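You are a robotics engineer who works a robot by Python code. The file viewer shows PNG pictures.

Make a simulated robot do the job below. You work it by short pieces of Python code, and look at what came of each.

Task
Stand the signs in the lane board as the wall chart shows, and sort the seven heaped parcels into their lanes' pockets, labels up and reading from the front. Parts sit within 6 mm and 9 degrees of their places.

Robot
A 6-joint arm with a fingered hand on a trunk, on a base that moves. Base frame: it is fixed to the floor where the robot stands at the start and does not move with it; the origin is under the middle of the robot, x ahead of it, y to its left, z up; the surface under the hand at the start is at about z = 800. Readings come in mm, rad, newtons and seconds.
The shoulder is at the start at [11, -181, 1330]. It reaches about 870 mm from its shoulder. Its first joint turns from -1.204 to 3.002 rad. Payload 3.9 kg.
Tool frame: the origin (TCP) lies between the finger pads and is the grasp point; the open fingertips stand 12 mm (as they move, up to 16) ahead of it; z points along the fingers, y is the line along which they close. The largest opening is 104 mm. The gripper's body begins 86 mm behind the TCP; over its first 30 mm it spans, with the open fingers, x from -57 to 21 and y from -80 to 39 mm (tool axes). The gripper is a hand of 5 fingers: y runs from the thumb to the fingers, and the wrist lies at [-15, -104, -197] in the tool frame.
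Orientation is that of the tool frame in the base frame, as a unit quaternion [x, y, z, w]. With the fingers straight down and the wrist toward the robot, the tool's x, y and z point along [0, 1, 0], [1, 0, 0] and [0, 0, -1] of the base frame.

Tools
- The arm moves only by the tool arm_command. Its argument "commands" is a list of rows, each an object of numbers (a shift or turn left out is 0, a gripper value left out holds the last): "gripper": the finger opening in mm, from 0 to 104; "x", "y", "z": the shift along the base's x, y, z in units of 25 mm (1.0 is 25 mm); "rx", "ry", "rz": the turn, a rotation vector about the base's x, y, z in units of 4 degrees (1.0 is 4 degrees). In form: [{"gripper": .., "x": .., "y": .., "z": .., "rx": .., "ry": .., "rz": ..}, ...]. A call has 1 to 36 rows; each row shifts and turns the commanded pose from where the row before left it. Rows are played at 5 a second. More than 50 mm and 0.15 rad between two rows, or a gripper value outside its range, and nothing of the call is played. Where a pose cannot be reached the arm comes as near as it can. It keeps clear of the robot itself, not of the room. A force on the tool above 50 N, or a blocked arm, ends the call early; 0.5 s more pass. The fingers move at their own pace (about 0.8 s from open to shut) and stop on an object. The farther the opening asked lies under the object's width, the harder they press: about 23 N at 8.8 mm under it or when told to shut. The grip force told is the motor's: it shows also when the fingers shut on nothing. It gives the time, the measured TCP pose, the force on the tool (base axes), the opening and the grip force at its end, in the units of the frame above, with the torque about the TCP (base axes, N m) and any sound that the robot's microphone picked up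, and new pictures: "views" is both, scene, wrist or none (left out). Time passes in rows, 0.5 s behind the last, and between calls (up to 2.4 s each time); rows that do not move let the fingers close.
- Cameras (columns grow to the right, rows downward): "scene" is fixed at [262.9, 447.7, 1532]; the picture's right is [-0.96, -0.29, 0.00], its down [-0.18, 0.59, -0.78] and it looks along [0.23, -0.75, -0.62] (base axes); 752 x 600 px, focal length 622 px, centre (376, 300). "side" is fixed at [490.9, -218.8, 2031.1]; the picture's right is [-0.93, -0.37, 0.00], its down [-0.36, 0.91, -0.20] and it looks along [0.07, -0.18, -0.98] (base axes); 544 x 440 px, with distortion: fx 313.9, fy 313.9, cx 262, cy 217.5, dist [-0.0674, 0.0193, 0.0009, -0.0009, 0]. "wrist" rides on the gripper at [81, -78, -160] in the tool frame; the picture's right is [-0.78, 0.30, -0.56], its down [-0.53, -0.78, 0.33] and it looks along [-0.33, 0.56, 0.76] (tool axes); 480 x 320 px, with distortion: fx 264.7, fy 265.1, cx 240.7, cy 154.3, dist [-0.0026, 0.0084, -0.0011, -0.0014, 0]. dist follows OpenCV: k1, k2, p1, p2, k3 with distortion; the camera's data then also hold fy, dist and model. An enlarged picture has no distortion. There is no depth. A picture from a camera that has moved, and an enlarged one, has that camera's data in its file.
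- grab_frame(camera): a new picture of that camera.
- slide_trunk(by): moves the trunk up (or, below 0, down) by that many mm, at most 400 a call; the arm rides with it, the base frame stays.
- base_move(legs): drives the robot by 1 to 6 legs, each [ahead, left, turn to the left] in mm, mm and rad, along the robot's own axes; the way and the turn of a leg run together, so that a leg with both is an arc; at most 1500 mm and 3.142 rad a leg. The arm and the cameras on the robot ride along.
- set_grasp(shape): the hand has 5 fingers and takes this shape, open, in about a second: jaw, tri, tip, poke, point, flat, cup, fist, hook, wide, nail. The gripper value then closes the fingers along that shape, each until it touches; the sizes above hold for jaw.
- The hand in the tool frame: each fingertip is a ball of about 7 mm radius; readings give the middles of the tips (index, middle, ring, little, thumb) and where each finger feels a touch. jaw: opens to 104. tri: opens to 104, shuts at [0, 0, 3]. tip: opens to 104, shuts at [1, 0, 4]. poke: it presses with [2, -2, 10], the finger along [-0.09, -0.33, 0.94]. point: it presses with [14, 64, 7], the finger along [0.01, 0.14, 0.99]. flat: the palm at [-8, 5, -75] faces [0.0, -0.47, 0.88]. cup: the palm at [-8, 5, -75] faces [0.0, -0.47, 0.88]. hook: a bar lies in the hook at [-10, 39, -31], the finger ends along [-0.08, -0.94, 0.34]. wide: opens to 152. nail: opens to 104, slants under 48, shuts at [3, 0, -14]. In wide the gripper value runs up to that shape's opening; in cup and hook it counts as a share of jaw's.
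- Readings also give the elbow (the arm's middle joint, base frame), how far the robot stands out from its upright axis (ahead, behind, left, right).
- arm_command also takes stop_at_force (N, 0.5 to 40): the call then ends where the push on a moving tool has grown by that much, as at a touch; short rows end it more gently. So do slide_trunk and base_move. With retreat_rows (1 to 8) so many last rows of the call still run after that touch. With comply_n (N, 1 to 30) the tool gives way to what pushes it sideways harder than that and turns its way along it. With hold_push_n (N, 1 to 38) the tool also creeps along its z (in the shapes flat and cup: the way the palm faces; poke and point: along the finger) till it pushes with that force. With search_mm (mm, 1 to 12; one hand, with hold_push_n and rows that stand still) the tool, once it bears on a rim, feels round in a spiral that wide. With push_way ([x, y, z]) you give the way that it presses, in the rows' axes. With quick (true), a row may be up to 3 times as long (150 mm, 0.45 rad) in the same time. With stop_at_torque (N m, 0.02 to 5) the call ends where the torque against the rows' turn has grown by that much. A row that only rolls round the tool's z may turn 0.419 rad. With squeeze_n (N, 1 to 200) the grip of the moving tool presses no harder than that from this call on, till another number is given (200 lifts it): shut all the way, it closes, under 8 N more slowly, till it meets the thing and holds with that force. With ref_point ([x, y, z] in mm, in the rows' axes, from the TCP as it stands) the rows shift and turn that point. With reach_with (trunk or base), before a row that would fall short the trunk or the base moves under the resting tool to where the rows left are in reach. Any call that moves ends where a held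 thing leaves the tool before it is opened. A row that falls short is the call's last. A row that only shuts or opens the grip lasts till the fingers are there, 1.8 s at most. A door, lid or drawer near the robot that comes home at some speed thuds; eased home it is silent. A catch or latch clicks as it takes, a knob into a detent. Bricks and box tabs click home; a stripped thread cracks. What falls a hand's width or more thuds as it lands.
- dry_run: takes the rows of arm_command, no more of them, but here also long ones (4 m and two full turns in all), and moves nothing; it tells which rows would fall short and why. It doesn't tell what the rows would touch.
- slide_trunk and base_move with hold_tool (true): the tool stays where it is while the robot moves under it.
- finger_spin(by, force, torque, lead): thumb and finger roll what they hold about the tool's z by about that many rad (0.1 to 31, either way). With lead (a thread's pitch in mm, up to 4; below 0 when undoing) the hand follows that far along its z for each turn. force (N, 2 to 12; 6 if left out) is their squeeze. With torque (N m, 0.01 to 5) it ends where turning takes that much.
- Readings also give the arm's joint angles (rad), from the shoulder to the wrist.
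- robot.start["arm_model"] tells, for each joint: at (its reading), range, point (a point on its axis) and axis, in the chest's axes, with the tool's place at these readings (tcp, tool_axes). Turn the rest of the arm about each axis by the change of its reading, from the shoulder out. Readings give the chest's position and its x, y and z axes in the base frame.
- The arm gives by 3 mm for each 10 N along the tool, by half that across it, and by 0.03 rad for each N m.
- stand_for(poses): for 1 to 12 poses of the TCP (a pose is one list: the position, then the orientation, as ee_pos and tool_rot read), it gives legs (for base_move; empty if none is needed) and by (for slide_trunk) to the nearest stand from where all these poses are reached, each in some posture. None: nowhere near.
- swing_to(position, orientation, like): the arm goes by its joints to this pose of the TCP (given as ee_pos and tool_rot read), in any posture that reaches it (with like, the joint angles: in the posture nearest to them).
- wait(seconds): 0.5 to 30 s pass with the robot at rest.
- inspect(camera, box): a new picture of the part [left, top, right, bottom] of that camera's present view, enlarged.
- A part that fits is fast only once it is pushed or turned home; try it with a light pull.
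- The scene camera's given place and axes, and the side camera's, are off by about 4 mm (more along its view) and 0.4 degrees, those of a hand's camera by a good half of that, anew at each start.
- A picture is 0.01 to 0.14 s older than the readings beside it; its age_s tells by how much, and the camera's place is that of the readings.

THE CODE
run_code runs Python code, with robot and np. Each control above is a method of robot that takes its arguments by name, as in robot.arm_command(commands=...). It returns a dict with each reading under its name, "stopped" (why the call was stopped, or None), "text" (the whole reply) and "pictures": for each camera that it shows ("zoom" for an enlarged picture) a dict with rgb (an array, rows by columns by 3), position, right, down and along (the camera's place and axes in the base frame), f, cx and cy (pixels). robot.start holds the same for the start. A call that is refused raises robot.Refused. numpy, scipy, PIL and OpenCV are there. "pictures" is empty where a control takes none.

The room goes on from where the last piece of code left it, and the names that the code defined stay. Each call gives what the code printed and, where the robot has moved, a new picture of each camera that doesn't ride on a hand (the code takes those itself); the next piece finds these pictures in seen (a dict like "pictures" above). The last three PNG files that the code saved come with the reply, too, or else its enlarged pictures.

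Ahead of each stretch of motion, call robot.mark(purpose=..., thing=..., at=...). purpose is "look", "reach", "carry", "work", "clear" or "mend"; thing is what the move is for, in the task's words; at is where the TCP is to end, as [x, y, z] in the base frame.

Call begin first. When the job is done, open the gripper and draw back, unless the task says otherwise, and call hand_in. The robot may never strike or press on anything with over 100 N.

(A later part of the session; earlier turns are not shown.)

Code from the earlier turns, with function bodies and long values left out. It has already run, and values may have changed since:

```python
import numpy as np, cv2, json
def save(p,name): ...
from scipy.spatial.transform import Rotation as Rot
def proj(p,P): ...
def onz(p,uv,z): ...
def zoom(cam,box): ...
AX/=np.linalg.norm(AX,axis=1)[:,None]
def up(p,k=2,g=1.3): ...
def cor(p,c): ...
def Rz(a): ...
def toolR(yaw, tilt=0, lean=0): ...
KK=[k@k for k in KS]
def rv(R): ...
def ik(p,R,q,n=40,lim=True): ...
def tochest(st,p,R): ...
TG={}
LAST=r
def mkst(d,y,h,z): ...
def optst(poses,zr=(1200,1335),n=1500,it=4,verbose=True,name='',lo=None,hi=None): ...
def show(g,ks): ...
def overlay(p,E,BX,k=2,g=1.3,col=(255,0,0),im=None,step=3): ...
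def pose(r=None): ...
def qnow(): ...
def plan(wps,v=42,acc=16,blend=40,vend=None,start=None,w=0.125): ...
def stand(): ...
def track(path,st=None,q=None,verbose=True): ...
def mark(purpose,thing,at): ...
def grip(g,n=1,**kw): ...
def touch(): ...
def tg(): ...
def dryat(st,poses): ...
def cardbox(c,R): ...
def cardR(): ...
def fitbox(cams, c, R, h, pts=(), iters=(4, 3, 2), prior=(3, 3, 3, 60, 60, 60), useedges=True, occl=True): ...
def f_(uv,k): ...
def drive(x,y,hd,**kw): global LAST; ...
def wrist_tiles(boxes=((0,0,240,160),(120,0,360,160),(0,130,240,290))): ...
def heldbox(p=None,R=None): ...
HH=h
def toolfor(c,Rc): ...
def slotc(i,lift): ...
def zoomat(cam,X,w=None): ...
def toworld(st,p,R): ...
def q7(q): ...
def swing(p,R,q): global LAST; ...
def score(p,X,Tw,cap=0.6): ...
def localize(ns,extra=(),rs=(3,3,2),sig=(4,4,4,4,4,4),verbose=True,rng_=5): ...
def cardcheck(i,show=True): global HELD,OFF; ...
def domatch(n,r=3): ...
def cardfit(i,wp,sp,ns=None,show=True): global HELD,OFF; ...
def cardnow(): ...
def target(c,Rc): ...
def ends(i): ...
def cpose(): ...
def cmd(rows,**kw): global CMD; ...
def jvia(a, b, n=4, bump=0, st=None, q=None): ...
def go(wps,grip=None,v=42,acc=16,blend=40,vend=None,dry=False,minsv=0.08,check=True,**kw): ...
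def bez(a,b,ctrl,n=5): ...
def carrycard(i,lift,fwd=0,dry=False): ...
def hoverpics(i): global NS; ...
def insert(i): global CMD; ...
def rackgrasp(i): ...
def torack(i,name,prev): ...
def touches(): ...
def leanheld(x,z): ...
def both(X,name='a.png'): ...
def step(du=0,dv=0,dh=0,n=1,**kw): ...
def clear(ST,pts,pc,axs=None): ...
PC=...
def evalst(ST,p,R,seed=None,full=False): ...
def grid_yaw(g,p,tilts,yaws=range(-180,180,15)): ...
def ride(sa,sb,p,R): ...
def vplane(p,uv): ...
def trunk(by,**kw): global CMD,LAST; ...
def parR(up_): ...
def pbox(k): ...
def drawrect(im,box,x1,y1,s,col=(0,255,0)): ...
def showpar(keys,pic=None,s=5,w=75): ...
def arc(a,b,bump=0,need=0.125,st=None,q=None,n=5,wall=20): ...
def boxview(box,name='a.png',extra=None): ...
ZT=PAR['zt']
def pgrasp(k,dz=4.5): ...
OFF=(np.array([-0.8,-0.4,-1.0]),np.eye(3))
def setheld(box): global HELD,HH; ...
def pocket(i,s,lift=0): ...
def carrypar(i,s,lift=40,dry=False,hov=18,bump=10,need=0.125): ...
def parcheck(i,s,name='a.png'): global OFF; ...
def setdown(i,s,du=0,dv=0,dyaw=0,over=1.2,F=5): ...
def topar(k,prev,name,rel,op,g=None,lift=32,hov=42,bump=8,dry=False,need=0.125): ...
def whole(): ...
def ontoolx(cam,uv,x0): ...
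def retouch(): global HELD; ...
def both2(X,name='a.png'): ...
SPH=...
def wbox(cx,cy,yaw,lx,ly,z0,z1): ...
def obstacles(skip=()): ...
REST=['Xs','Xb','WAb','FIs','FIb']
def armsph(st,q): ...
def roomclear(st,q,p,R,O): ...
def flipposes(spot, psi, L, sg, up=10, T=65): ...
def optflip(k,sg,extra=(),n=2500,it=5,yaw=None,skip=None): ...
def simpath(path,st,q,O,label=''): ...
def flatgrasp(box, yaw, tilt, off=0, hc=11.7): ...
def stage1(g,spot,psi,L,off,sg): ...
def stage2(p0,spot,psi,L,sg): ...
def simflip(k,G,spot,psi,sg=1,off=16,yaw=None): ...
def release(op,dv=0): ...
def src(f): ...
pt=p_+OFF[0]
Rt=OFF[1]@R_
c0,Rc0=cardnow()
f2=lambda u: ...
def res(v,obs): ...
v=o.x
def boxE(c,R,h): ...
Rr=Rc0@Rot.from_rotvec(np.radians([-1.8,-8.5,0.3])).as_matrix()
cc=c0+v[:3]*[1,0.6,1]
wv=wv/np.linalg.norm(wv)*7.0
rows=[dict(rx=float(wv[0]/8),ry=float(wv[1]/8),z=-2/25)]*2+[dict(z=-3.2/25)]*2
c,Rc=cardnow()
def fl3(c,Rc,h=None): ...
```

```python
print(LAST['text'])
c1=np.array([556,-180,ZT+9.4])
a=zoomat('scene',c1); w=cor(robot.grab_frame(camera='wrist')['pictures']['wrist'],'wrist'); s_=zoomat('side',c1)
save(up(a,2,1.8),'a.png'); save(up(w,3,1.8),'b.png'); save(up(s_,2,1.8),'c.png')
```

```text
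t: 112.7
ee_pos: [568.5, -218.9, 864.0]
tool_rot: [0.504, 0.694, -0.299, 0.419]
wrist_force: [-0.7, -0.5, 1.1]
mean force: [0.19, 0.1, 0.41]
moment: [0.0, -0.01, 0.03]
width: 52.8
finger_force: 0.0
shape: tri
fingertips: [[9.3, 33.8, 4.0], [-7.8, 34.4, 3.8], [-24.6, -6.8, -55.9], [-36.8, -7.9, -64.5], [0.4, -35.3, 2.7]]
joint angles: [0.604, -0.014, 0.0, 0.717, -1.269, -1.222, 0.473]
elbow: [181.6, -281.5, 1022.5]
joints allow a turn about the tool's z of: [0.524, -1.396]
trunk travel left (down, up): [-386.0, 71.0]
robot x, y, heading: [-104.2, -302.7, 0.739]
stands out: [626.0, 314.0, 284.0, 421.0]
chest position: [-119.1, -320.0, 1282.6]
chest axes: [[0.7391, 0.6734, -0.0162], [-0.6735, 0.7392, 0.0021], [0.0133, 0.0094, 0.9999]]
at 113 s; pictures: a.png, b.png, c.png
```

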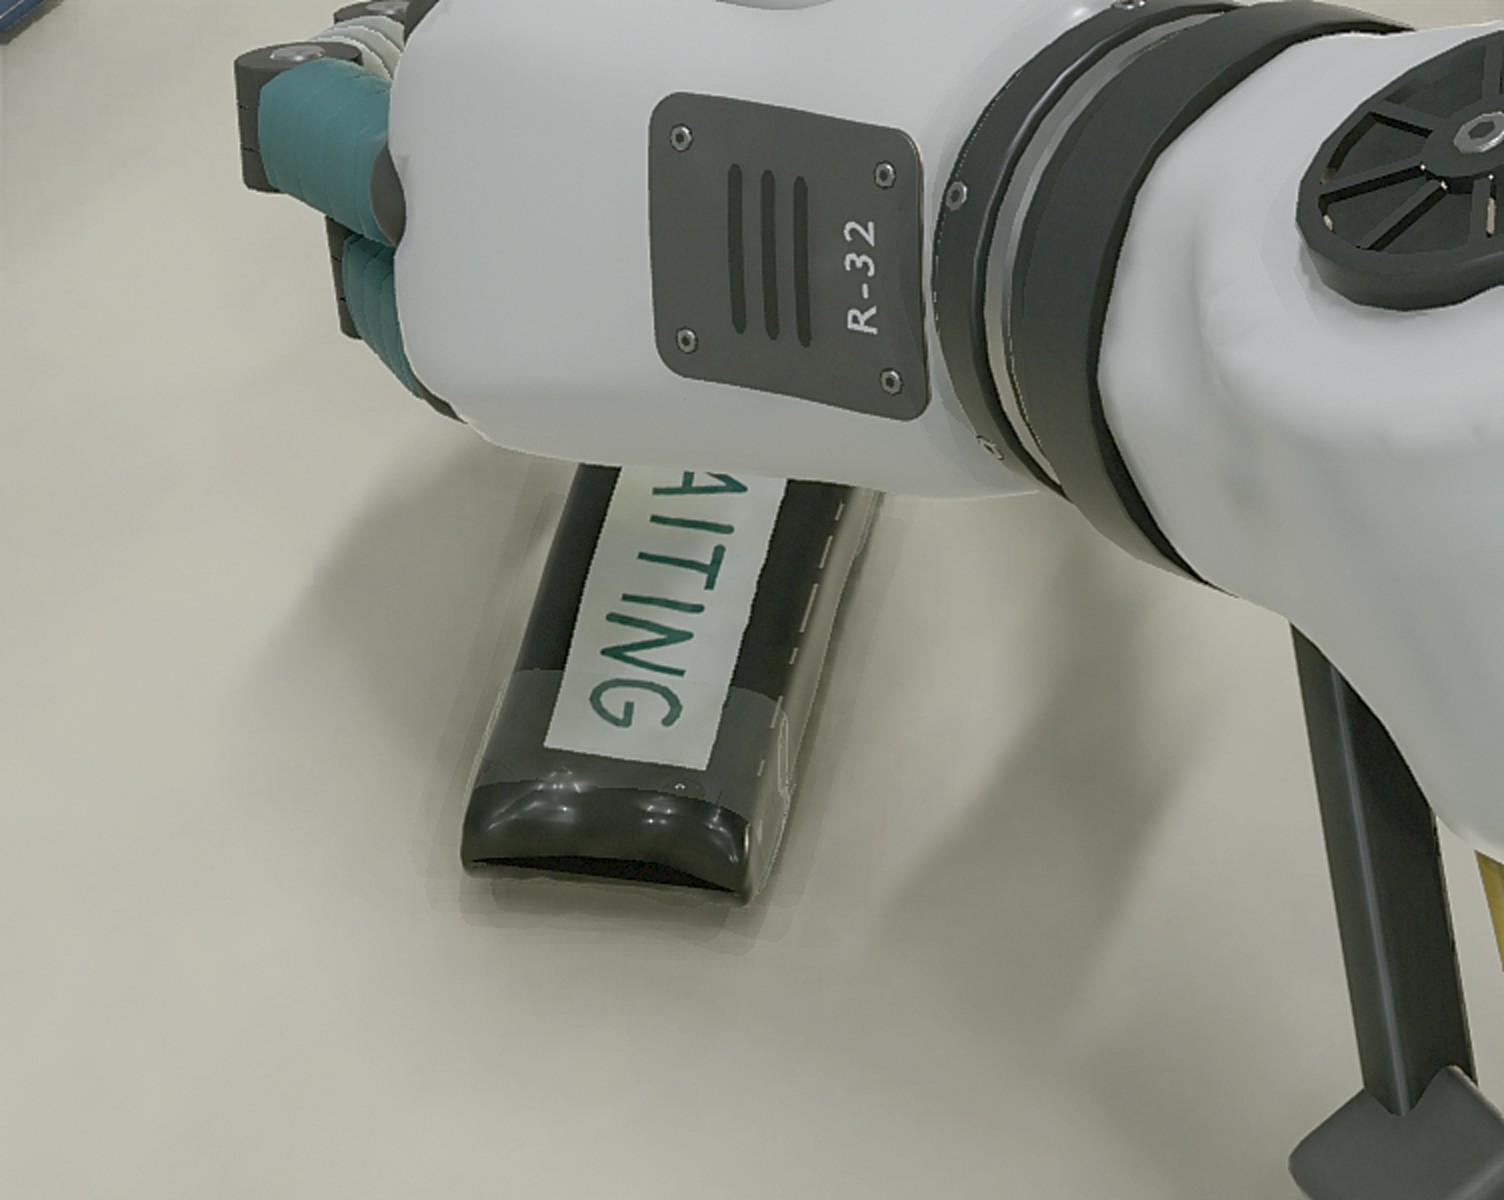

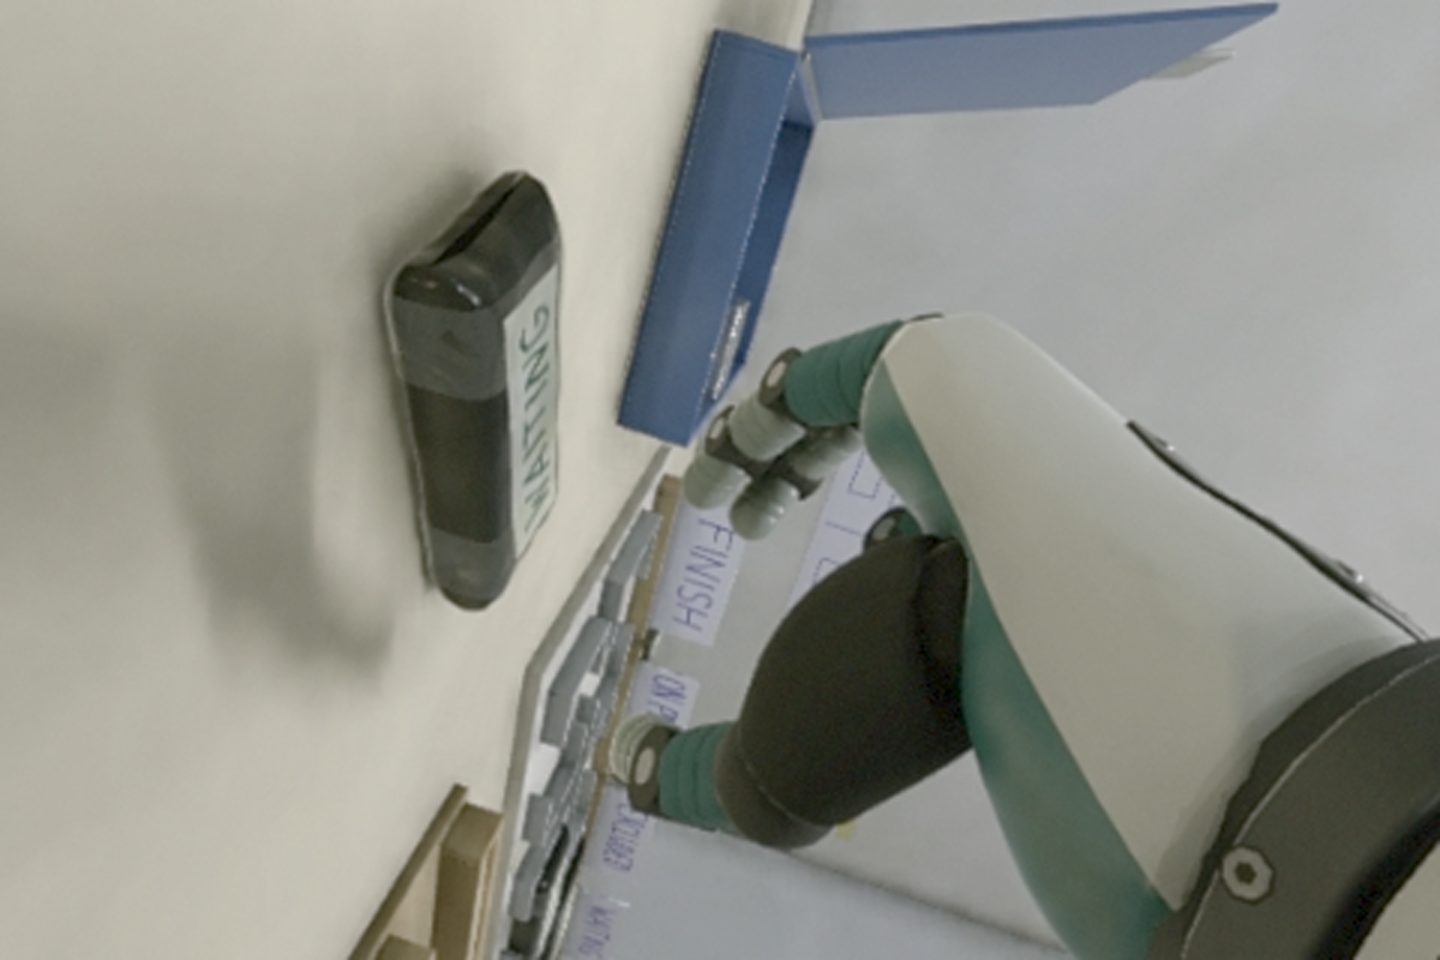

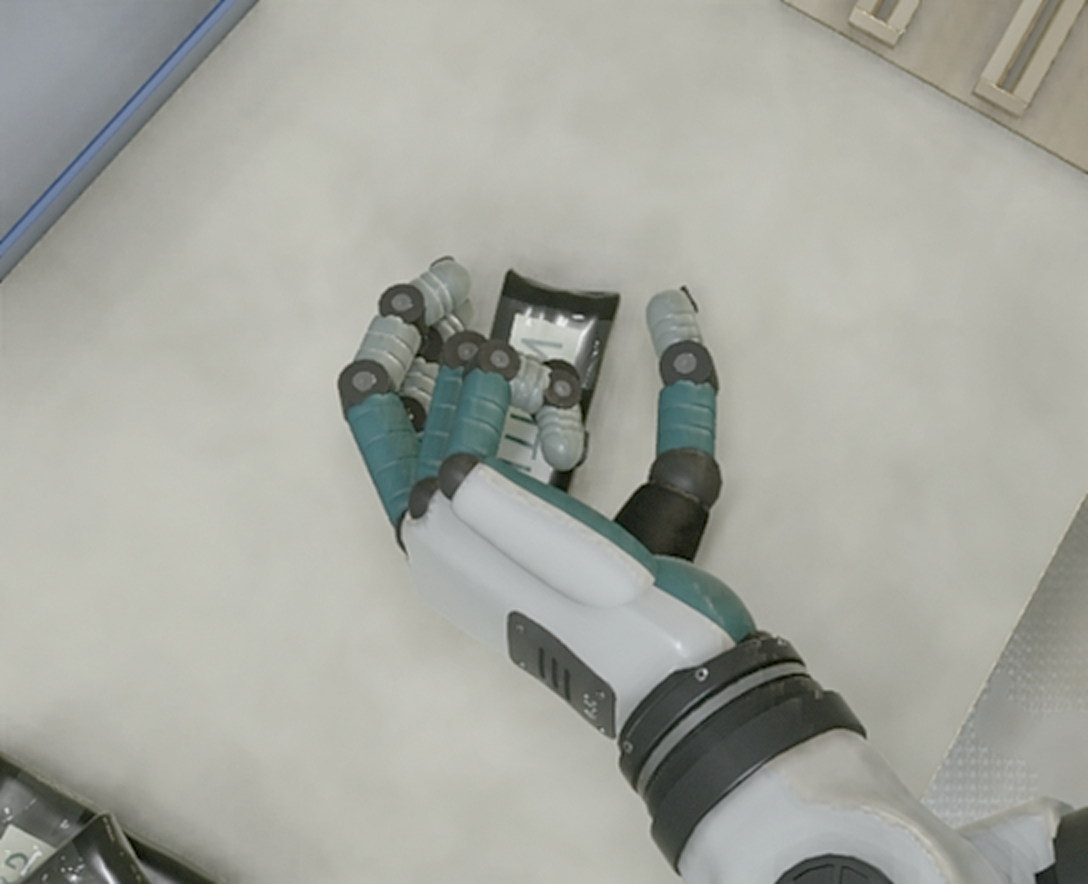

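```python
zc=ZT+9.4
A1=onz(s_,f2((510,270)),zc); A2=onz(s_,f2((620,294)),zc); B1=onz(a,f2((464,866)),zc); B2=onz(a,f2((749,897)),zc)
print(A1,A2,B1,B2)
cen=(A1+A2+B1+B2)/4; d=(B1+B2-A1-A2)/2; print(cen,np.linalg.norm(d),np.degrees(np.arctan2(d[1],d[0]))-90)
yw=np.degrees(np.arctan2(d[1],d[0]))-90
PC['WAs']=(cen[0],cen[1],zc,yw+180); REST[REST.index('Xs')]='WAs'
print([k for k in TG])
TG['WAs_n']=(cen+[0,0,5],toolR(yw)); TG['WAs']=(cen+[0,0,5],toolR(yw+180))
for ks in (['WAs_n','small3_r'],['WAs','small3'],['WAs'],['small3_r'],['small3']):
    try: optst(ks,name=str(ks))
    except Exception as e: print(ks,repr(e))
```

```text
[ 589.78887184 -225.28644203  811.94762735] [ 553.57847702 -231.39817578  811.94762735] [ 575.61090414 -127.64352166  811.94762735] [ 538.89595109 -133.00206415  811.94762735]
[ 564.46855102 -179.33255091  811.94762735] 99.07601899075878 8.37481855472764
['rack0', 'rack3', 'slot0', 'slot1', 'slot2', 'slot3', 'big0', 'small0', 'big3', 'small3', 'OPs', 'EXb', 'Xs', 'FIb', 'Xb', 'WAb', 'FIs', 'FIs_r', 'small0_r', 'rack1', 'big1', 'small1', 'rack2', 'big2', 'small2', 'rack0up', 'rack0m', 'slot0up', 'rack1up', 'rack1m', 'slot1up', 'rack2up', 'rack2m', 'slot2up', 'rack3up', 'rack3m', 'slot3up', 'OPsup', 'EXbup', 'Xsup', 'FIbup', 'Xbup', 'WAbup', 'FIsup', 'big0up', 'big0+', 'big0+r', 'big0-', 'big0-r', 'small0up', 'small0+', 'small0+r', 'small0-', 'small0-r', 'big1up', 'big1+', 'big1+r', 'big1-', 'big1-r', 'small1up', 'small1+', 'small1+r', 'small1-', 'small1-r', 'big2up', 'big2+', 'big2+r', 'big2-', 'big2-r', 'small2up', 'small2+', 'small2+r', 'small2-', 'small2-r', 'big3up', 'big3+', 'big3+r', 'big3-', 'big3-r', 'small3up', 'small3+', 'small3+r', 'small3-', 'small3-r', 'Xs+', 'Xb+', 'Xs-', 'Xb-']
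['WAs_n', 'small3_r'] KeyError('small3_r')
['WAs', 'small3'] [([301.0, -261.0, 32.0, 1335.0], 0.87), ([300.0, -262.0, 32.0, 1334.0], 0.83), ([298.0, -267.0, 32.0, 1335.0], 0.8)]
['WAs'] [([225.0, -369.0, 77.0, 1335.0], 2.53), ([226.0, -391.0, 79.0, 1335.0], 2.5), ([233.0, -365.0, 77.0, 1335.0], 2.49)]
['small3_r'] KeyError('small3_r')
['small3'] [([230.0, -278.0, -10.0, 1321.0], 1.83), ([225.0, -285.0, -9.0, 1335.0], 1.83), ([255.0, -256.0, -10.0, 1252.0], 1.83)]
at 113 s; pictures: none, as the robot has not moved
```

```python
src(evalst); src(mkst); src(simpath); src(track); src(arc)
t=TG['small3']; TG['small3_r']=(t[0],Rz(180)@t[1])
for ks in (['WAs_n','small3_r'],['small3_r'],['WAs_n']):
    gg,sc=optst(ks,name=str(ks)); show(gg,ks)
show((301,-261,32,1335),['WAs','small3'])
st=stand(); print(st,qnow())
G4=None
S=np.array([st])
for k in ['WAs','WAs_n','small3','small3_r']:
    sc,q,jm,sv,col,wall,tab,en=evalst(S,*TG[k],full=True); print(k,sc.round(2),q[0].round(2),jm,sv,col,wall,en)
```

```text
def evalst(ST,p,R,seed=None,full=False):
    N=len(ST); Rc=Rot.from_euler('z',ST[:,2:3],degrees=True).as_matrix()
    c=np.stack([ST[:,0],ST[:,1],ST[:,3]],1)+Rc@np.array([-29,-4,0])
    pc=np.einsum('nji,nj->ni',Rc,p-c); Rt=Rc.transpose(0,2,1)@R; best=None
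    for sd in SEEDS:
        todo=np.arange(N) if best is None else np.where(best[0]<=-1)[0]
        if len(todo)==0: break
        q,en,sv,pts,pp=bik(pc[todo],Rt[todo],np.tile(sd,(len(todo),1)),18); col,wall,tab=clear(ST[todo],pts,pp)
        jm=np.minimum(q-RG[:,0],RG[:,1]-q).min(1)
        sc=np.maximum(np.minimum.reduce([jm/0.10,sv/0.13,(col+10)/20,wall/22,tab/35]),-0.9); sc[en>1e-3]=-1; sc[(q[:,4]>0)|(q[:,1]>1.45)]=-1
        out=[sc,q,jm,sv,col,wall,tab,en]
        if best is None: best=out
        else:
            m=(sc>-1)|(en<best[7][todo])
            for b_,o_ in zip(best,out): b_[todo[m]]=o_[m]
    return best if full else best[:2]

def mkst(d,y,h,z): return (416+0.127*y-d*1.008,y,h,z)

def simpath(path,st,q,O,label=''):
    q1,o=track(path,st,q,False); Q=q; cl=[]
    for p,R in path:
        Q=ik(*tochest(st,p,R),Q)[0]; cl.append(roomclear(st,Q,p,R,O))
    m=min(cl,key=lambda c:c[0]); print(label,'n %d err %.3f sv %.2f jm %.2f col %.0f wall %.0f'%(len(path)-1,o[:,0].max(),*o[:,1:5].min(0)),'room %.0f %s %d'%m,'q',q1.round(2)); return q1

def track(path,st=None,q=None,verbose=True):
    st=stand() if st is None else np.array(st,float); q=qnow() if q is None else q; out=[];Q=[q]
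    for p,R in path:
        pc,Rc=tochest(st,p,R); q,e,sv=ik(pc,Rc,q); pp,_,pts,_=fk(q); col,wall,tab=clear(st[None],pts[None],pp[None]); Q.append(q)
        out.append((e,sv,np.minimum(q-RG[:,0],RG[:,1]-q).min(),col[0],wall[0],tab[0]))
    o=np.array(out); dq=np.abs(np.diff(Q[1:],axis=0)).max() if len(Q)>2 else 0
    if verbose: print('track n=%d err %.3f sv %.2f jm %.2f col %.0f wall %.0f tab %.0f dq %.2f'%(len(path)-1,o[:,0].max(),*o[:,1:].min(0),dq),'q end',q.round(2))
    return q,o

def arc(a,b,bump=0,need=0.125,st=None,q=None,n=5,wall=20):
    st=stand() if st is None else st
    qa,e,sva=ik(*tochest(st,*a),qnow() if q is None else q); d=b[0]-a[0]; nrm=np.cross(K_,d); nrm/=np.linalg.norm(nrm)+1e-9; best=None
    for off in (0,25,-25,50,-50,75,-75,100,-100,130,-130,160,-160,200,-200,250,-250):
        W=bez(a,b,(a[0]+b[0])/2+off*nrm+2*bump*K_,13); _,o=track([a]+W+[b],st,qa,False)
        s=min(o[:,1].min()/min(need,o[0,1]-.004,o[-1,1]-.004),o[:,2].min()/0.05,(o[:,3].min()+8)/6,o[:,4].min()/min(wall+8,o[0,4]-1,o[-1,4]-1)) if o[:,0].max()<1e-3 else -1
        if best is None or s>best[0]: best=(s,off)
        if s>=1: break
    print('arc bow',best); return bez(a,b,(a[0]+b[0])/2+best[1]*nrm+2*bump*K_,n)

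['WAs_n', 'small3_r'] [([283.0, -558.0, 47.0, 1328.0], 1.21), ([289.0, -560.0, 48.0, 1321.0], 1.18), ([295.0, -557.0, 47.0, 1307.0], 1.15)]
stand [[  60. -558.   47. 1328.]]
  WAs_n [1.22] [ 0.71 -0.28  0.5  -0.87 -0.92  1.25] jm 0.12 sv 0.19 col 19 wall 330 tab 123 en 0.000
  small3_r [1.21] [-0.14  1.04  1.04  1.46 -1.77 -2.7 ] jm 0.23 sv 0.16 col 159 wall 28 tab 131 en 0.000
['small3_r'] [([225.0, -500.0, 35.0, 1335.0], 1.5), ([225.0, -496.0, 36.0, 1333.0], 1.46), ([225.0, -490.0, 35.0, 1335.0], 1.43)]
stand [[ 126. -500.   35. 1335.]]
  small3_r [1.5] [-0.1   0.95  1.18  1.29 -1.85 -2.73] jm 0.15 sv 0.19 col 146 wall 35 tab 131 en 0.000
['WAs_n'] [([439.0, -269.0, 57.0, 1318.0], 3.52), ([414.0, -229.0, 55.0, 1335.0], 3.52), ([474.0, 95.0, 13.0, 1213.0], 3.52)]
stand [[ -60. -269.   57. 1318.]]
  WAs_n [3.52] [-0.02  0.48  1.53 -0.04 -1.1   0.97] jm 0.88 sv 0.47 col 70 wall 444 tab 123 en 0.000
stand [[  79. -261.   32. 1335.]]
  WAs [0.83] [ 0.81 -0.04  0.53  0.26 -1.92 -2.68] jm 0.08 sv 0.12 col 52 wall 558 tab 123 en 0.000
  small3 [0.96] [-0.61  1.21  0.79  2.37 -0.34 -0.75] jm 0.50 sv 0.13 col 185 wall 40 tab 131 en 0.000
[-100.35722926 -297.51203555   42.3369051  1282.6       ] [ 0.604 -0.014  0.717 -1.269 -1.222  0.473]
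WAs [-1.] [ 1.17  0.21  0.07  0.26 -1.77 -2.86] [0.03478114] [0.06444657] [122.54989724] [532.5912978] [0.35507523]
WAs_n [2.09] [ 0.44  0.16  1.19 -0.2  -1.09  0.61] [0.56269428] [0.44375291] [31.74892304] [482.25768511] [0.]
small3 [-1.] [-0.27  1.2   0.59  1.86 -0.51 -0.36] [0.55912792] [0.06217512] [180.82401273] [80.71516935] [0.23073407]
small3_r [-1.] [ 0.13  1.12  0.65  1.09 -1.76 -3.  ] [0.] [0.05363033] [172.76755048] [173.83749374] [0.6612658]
at 113 s; pictures: none, as the robot has not moved
```

```python
gg,sc=optst(['small3_r'],zr=(1283,1283.1),name='small3_r@1283'); show(gg,['small3_r','WAs_n'])
gg,sc=optst(['small3_r','WAs_n'],zr=(1283,1283.1),name='both@1283'); show(gg,['small3_r','WAs_n'])
gg,sc=optst(['small3','WAs'],zr=(1283,1283.1),name='a@1283'); show(gg,['small3','WAs'])
for k in ('big1','big0','big3'):
    t=TG[k]; TG[k+'_r']=(t[0],Rz(180)@t[1])
gg,sc=optst(['big1_r'],zr=(1283,1283.1),name='big1_r')
gg,sc=optst(['big1'],zr=(1283,1283.1),name='big1')
print(SPH.round(0))
```

```text
small3_r@1283 [([225.0, -468.0, 33.0, 1283.0], 1.33), ([227.0, -470.0, 33.0, 1283.0], 1.31), ([225.0, -467.0, 33.0, 1283.0], 1.3)]
stand [[ 130. -468.   33. 1283.]]
  small3_r [1.33] [-0.17  1.11  1.29  1.44 -1.87 -2.7 ] jm 0.13 sv 0.17 col 168 wall 30 tab 131 en 0.000
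  WAs_n [-1.] [ 0.27 -0.4   1.22 -1.01 -1.04  0.75] jm 0.00 sv 0.37 col -100 wall 359 tab 104 en 0.581
both@1283 [([307.0, -560.0, 46.0, 1283.0], 1.11), ([307.0, -557.0, 46.0, 1283.0], 1.09), ([305.0, -546.0, 46.0, 1283.0], 1.08)]
stand [[  35. -560.   46. 1283.]]
  small3_r [1.11] [-0.03  1.08  1.04  1.43 -1.89 -2.68] jm 0.12 sv 0.14 col 165 wall 25 tab 131 en 0.000
  WAs_n [1.17] [ 0.76 -0.28  0.57 -0.8  -1.    1.13] jm 0.12 sv 0.22 col 29 wall 325 tab 123 en 0.000
a@1283 [([275.0, -258.0, 14.0, 1283.0], 0.6), ([311.0, -260.0, 24.0, 1283.0], 0.53), ([304.0, -243.0, 19.0, 1283.0], 0.51)]
stand [[ 106. -258.   14. 1283.]]
  small3 [1.18] [-0.28  1.17  1.16  1.35 -0.51 -0.05] jm 0.87 sv 0.15 col 177 wall 40 tab 131 en 0.000
  WAs [0.6] [ 0.94 -0.34  0.39  0.07 -1.95 -2.7 ] jm 0.06 sv 0.08 col 62 wall 547 tab 123 en 0.000
big1_r [([225.0, -549.0, 60.0, 1283.0], 1.59), ([225.0, -546.0, 60.0, 1283.0], 1.58), ([225.0, -528.0, 59.0, 1283.0], 1.57)]
big1 [([301.0, -351.0, 21.0, 1283.0], 3.7), ([301.0, -359.0, 22.0, 1283.0], 3.7), ([293.0, -341.0, 20.0, 1283.0], 3.69)]
[[   9.   30.  -11.    8.]
 [   9.   38.  -35.    9.]
 [  -9.   40.  -12.    8.]
 [  -9.   52.  -38.    9.]
 [   9.   35.  -80.   12.]
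 [  -9.   38.  -82.   12.]
 [ -27.   33.  -78.   11.]
 [ -46.   25.  -72.   12.]
 [ -26.   25.  -38.    9.]
 [ -26.    0.  -39.    8.]
 [ -44.   18.  -47.    9.]
 [ -40.   -2.  -47.    8.]
 [   2.   12.  -92.   22.]
 [ -36.    8.  -92.   22.]
 [   2.  -18. -112.   22.]
 [ -36.  -20. -112.   22.]
 [   2.  -45. -133.   22.]
 [ -32.  -45. -133.   22.]
 [   0.  -36.  -17.    8.]
 [   2.  -42.  -42.   12.]
 [   5.  -45.  -66.   18.]
 [   0.  -30.  -90.   20.]
 [ -15.  -71. -153.   38.]
 [ -15. -104. -197.   56.]
 [  88.  -87. -174.   27.]
 [  45.  -82. -165.   12.]]
at 113 s; pictures: none, as the robot has not moved
```

```python
g=(np.array([cen[0],cen[1],zc+5.3]),toolR(yw)); p,R=cpose()
W=[(g[0]+[0,-8,52],toolR(yw+2,12)),(g[0]+[0,0,28],g[1]),g]
simpath(plan(W,blend=[30,14],start=(p,R)),stand(),qnow(),obstacles(('WAs',)),'to WAs')
mark('reach','small WAITING parcel',g[0])
go(W,blend=[30,14],vend=9); touch(); boxview(pbox('WAs'))
```

```text
to WAs n 11 err 0.000 sv 0.26 jm 0.40 col 25 wall 482 room 18 table 0 q [ 0.44  0.16  1.19 -0.2  -1.09  0.61]
track n=12 err 0.000 sv 0.26 jm 0.40 col 25 wall 482 tab 102 dq 0.13 q end [ 0.44  0.16  1.19 -0.2  -1.09  0.61]
t 115.6 pos [ 561.8 -177.4  817.8] yaw 8.6 z [-0.004 -0.005 -1.   ] F [-1.0, -0.1, 0.3] M [0.02, 0.0, -0.01] w 52.8 grip 0.1 chest z 1282.7 
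   ["joints allow a turn about the tool's z of: [1.222, -1.571]"]
   miss [-2.7  1.9  0.6] [-0.26  0.22  0.22]
['fingertips: [[9.3, 33.8, 4.0], [-7.8, 34.4, 3.8], [-25.9, -7.0, -54.6], [-36.1, -7.3, -62.2], [0.4, -35.3, 2.7]]']
at 116 s; pictures: scene, side, a.png
```

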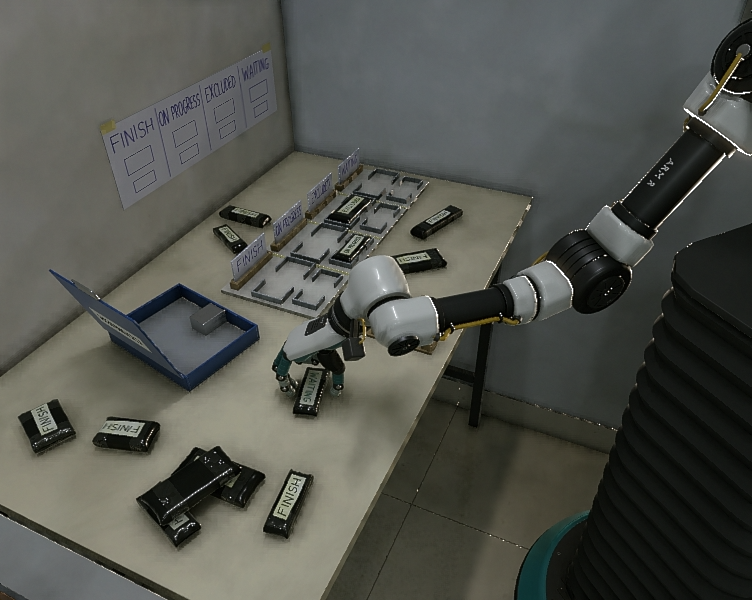

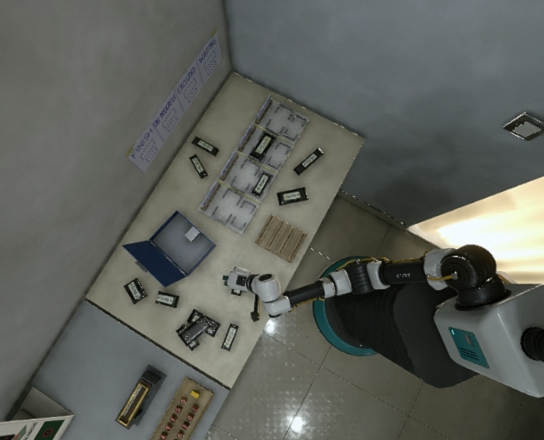

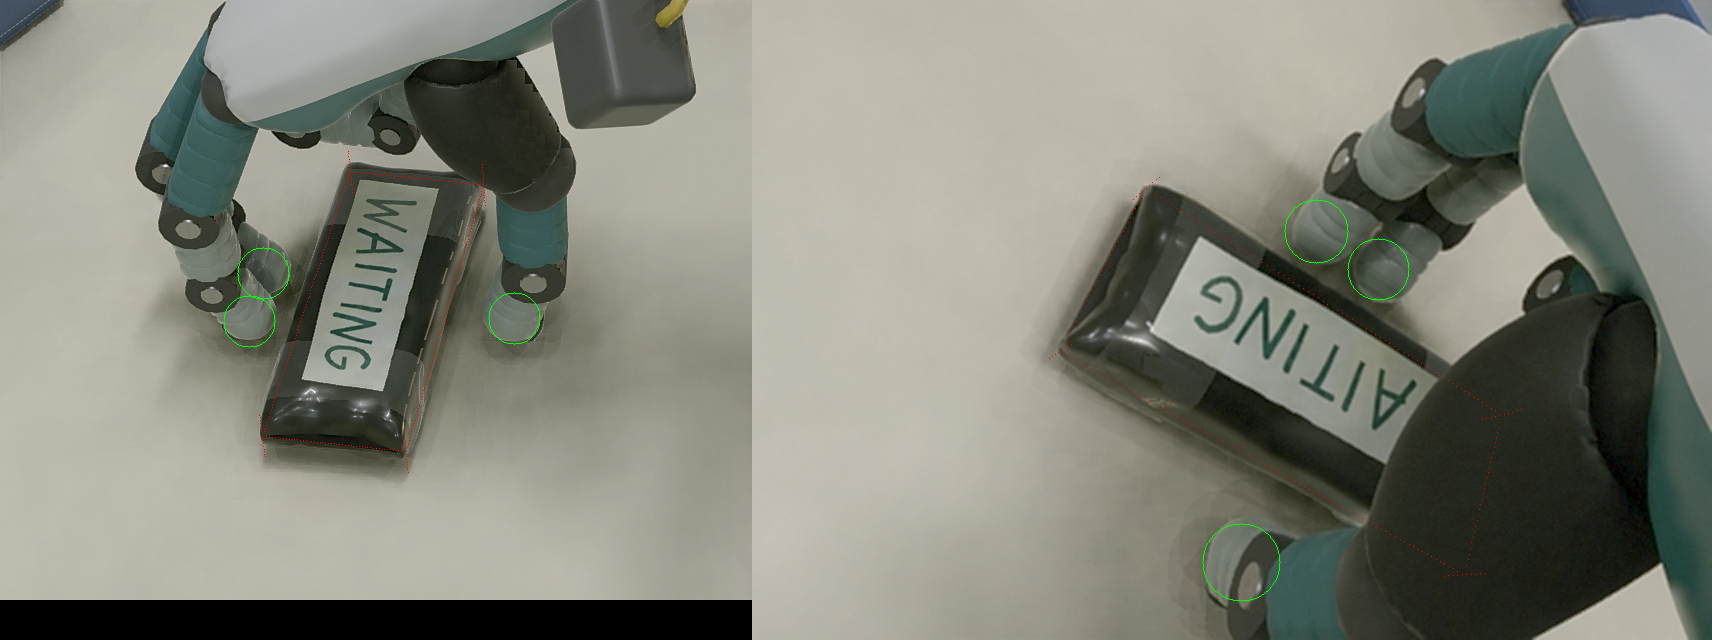

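```python
grip(0,squeeze_n=15); touch(); setheld(pbox('WAs')); REST.remove('WAs')
S5=np.array(mkst(232,-470,33,1283)); tgt=target(pocket(3,'s',18),cardR()); print(tgt[0].round(1))
show((232,-470,33,1283),[tgt,(tgt[0]+[0,0,25],tgt[1]),(tgt[0]+[-15,40,40],Rz(-8)@tgt[1]),(tgt[0]+[-15,40,40],Rz(8)@tgt[1])])
hv=(tgt[0]+[-15,40,45],tgt[1]); rp=ride(S5,stand(),*hv); print(rp[0].round(),qnow())
p,R=cpose(); print(np.degrees(rv(rp[1]@R.T)))
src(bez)
```

```text
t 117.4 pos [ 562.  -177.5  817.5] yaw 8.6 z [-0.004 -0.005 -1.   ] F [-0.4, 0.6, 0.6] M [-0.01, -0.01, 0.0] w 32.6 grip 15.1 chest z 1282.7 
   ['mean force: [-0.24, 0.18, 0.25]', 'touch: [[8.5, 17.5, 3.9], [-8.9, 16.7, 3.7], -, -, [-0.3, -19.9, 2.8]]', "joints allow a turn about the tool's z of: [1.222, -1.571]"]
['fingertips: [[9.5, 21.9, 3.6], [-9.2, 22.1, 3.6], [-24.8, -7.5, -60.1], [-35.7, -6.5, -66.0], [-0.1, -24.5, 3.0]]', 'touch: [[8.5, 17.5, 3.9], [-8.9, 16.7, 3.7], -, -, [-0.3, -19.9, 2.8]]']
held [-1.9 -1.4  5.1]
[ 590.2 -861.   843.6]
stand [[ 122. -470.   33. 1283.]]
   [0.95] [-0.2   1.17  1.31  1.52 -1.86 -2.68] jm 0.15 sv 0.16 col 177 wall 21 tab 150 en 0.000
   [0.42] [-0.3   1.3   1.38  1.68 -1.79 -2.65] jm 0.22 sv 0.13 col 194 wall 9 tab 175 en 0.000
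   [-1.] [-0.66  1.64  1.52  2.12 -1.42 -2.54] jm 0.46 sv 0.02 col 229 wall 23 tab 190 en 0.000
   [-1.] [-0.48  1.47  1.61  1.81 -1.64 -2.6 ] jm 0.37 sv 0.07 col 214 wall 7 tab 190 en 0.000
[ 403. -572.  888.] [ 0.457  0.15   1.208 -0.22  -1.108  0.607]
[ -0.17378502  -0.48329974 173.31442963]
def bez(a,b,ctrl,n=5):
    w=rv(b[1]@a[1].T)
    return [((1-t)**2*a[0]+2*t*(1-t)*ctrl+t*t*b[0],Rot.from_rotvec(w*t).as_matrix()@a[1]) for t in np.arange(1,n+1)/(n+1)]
at 117 s; pictures: scene, side
```

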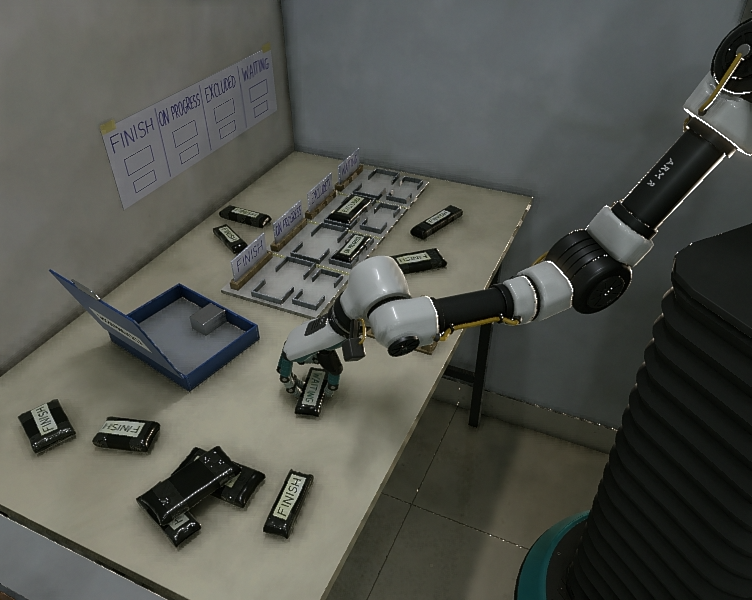

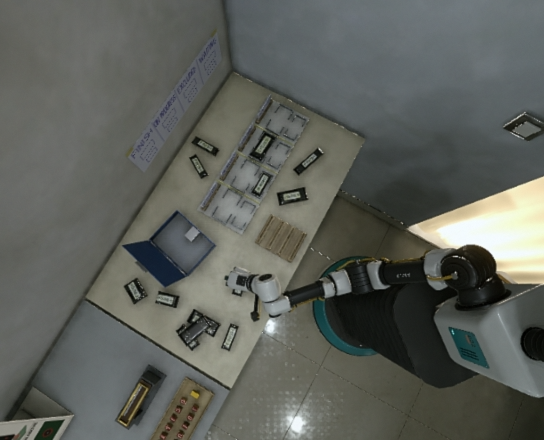

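```python
t0=target(pocket(3,'s',0),cardR())
KS=[t0,(t0[0]+[0,0,20],t0[1]),(t0[0]+[0,15,42],t0[1])]
for zr in ((1283,1283.1),(1283,1345)):
    gg,sc=optst(KS,zr=zr,name=str(zr)); show(gg,KS)
# with a little tilt / lean allowed only on the way
print(pocket(3,'s'),pocket(3,'b'))
```

```text
Traceback (most recent call last):
  File "code19", line 11, in optst
    sc,q,jm,sv,col,wall,tab,en=evalst(S[m],p,R,full=True); sc=np.where(en>1e-3,-en*3,sc); s[m]=np.minimum(s[m],sc)
                               ~~~~~~^^^^^^^^^^^^^^^^^^^^
  File "code53", line 10, in evalst
    q,en,sv,pts,pp=bik(pc[todo],Rt[todo],np.tile(sd,(len(todo),1)),18); col,wall,tab=clear(ST[todo],pts,pp)
                   ~~~^^^^^^^^^^^^^^^^^^^^^^^^^^^^^^^^^^^^^^^^^^^^^^^^
  File "code17", line 12, in bik
    pc,Rc,pts,axs=bfk(q)
                  ~~~^^^
  File "code17", line 6, in bfk
    Ri=I3+np.sin(d)*KS[i]+(1-np.cos(d))*KK[i]
          ~~~~~~~~~^~~~~~
ValueError: setting an array element with a sequence. The requested array has an inhomogeneous shape after 2 dimensions. The detected shape was (2, 3) + inhomogeneous part.
at 117 s; pictures: none, as the robot has not moved
```

```python
import types,linecache
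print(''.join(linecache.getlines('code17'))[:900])
used={}
def names(co):
    s=set(co.co_names)
    for k in co.co_consts:
        if isinstance(k,types.CodeType): s|=names(k)
    return s
for n,f in list(globals().items()):
    if isinstance(f,types.FunctionType):
        for x in names(f.__code__): used.setdefault(x,[]).append(n)
for x in ['I','a','w','W','g','c','E','T','v','o','d','t','S','L','A1','A2','B1','B2','res','obs','f2','pt','Rt','st','sc','q','hv','rp','tgt','zc','cen','yw','G4','S5','KS','t0','c0','c1','Rr','cc','s_','rows','wv','p','R','gg','src','boxE','names','used']:
    if x in used: print(x,used[x][:8])
```

```text
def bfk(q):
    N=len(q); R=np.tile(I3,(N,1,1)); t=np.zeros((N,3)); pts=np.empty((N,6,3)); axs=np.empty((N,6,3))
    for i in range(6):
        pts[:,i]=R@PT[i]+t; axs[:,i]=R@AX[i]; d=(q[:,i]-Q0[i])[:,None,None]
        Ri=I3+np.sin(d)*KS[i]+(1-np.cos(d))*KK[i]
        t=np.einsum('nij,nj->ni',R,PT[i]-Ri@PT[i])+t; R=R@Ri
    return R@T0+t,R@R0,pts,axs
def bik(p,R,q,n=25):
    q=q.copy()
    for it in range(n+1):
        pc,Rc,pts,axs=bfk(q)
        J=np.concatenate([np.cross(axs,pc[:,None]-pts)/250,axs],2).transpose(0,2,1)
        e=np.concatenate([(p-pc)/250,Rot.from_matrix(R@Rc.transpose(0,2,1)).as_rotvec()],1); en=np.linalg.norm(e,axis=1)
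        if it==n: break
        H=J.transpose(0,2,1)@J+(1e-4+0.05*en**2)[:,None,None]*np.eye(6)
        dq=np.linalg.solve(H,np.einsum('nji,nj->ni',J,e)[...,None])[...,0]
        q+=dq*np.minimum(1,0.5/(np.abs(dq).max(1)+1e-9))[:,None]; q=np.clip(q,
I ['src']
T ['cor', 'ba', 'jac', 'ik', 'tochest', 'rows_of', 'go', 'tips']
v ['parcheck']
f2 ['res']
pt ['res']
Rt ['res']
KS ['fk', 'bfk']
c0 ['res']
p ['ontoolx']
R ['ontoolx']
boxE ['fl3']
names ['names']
at 117 s; pictures: none, as the robot has not moved
```

```python
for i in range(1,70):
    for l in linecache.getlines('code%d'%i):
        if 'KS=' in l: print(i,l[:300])
KS=np.array([[[0,-a_[2],a_[1]],[a_[2],0,-a_[0]],[-a_[1],a_[0],0]] for a_ in AX]); print(np.abs(np.array([k@k for k in KS])-np.array(KK)).max())
print(ik(*tochest(stand(),*pose()),qnow()),qnow())
PS3=[t0,(t0[0]+[0,0,20],t0[1]),(t0[0]+[0,15,42],t0[1])]
for zr in ((1283,1283.1),(1283,1345)):
    gg,sc=optst(PS3,zr=zr,name=str(zr)); show(gg,PS3)
```

```text
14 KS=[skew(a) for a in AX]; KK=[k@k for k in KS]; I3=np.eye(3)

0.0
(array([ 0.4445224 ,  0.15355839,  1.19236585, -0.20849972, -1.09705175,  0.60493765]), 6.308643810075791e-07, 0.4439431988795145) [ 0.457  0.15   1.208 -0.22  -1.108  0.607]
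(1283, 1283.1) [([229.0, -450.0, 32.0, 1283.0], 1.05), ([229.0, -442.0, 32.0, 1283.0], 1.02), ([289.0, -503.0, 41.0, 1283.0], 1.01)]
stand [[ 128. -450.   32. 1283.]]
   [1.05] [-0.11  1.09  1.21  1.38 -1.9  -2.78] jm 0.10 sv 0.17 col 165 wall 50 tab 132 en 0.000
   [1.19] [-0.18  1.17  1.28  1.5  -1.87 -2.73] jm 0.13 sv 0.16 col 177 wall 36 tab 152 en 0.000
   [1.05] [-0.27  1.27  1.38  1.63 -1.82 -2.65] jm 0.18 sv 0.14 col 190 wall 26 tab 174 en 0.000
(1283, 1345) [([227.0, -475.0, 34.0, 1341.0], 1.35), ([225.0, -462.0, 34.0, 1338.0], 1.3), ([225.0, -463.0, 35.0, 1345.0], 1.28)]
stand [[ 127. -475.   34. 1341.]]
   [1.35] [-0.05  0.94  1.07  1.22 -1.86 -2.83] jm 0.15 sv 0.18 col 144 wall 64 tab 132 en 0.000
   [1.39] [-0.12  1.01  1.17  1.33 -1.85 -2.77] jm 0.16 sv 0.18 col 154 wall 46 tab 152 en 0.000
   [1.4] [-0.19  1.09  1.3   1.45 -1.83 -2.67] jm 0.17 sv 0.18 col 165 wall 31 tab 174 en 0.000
at 117 s; pictures: none, as the robot has not moved
```

```python
S5=np.array(mkst(230,-472,34,1341)); Sn=stand().copy(); Sn[3]=1341
p,R=cpose(); a0=(p+[0,0,1341-stand()[3]],R)
hv=(t0[0]+[0,22,48],t0[1]); rp=ride(S5,Sn,*hv); print(rp[0].round(),np.degrees(rv(rp[1]@R.T)))
Wc=arc(a0,rp,bump=0,st=Sn,q=qnow())+[rp]
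O=obstacles(); path=plan(Wc,blend=60,acc=12,start=a0); q_=simpath(path,Sn,qnow(),O,'turn')
print(np.array([x[0] for x in path[::3]]).round())
simpath(plan([(t0[0]+[0,0,36],t0[1]),t0],start=hv,blend=10),S5,q_,O,'down')
```

```text
[ 414. -594.  874.] [ -0.17706592  -0.4792476  172.31443758]
arc bow (1.472478168457965, 0)
turn n 27 err 0.000 sv 0.18 jm 0.15 col 32 wall 228 room 55 rack 0 q [-0.17  1.08  1.31  1.44 -1.86 -2.66]
[[ 564. -179.  876.]
 [ 554. -208.  875.]
 [ 535. -259.  875.]
 [ 517. -310.  875.]
 [ 498. -361.  875.]
 [ 480. -412.  874.]
 [ 461. -463.  874.]
 [ 443. -514.  874.]
 [ 424. -565.  874.]
 [ 414. -594.  874.]]
down n 3 err 0.000 sv 0.17 jm 0.13 col 142 wall 34 room -1 board 0 q [-0.    0.92  1.04  1.18 -1.87 -2.86]
at 117 s; pictures: none, as the robot has not moved
```

```python
mark('carry','small WAITING parcel',t0[0])
trunk(1341-stand()[3]); CMD=None
p,R=cpose(); rp=ride(np.r_[S5[:3],stand()[3]],stand(),*hv)
Wc=arc((p,R),rp,bump=0)+[rp]
go(Wc,blend=60,acc=12,vend=12); touch()
drive(*S5[:3]); CMD=None; touch(); retouch()
print(pose()[0]-hv[0])
```

```text
t 118.7 pos [ 561.9 -177.6  874.9] yaw 8.6 z [-0.004 -0.005 -1.   ] F [0.1, -0.6, -0.6] M [-0.01, 0.02, 0.01] w 31.6 grip 15.1 chest z 1341.4 
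   ['touch: [[8.4, 18.3, 3.3], [-8.9, 16.1, 3.1], -, -, [-0.6, -19.4, 2.8]]']
   stand [-103.6 -300.9   42.3 1341.4]
arc bow (1.4743922191805467, 0)
track n=27 err 0.000 sv 0.18 jm 0.14 col 32 wall 226 tab 180 dq 0.17 q end [-0.17  1.08  1.31  1.44 -1.86 -2.66]
t 124.9 pos [ 410.7 -596.3  874.2] yaw -179.9 z [ 0.004  0.004 -1.   ] F [-0.4, 0.4, -0.7] M [-0.01, 0.0, 0.01] w 30.5 grip 15.3 chest z 1341.8 
   ['touch: [[8.8, 16.8, 3.9], [-8.6, 16.9, 4.7], -, -, [0.2, -19.6, 3.9]]', "joints allow a turn about the tool's z of: [1.222, -0.524]"]
   miss [0.  0.2 0.6] [-0.06 -0.1  -0.61]
['fingertips: [[8.8, 21.5, 2.0], [-8.2, 20.5, 4.5], [-24.5, -4.2, -65.0], [-37.7, -6.2, -69.8], [-0.1, -24.5, 3.0]]', 'touch: [[8.8, 16.8, 3.9], [-8.6, 16.9, 4.7], -, -, [0.2, -19.6, 3.9]]']
t 127.7 pos [ 590.6 -834.4  872.9] yaw 172.5 z [ 0.003  0.008 -1.   ] F [0.2, -1.1, -0.5] M [0.01, -0.02, 0.01] w 30.5 grip 14.9 chest z 1341.6 
   ['touch: [[8.1, 17.6, 3.7], [-7.8, 16.8, 4.7], -, -, [1.0, -20.2, 4.1]]']
   stand [ 124.7 -472.6   34.2 1341.6] [122.3, -470.0, 0.593]
['fingertips: [[7.7, 22.4, 3.8], [-8.2, 20.5, 4.5], [-24.5, -4.2, -65.0], [-37.7, -6.2, -69.8], [1.3, -24.6, 3.1]]', 'touch: [[8.1, 17.6, 3.7], [-7.8, 16.8, 4.7], -, -, [1.0, -20.2, 4.1]]']
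[ 0.43761428  4.59293855 -0.7336754 ]
at 128 s; pictures: scene, side
```

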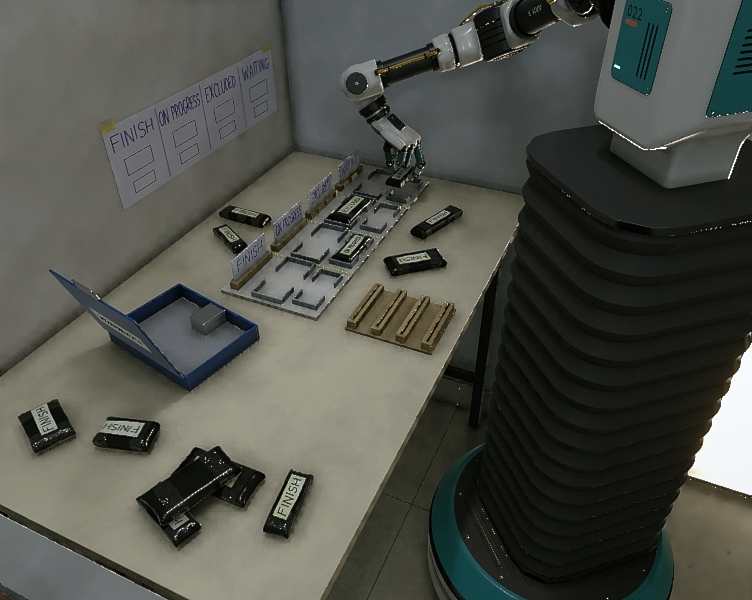

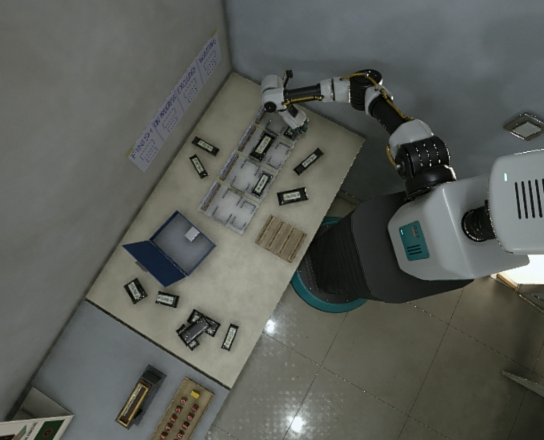

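```python
parcheck(3,'s'); print(OFF[0].round(1),np.degrees(rv(OFF[1])).round(2))
```

```text
localize w16 n 826 med 0.25 TCP offset [ 0.4  1.  -1. ] rot deg [ 0.47  0.4  -0.05]
parcel in pocket frame [-28.2  -1.8  46.8] [-0.3  0.7  0.2]
[ 0.4  1.  -1. ] [ 0.47  0.4  -0.05]
at 128 s; pictures: a.png, b.png
```

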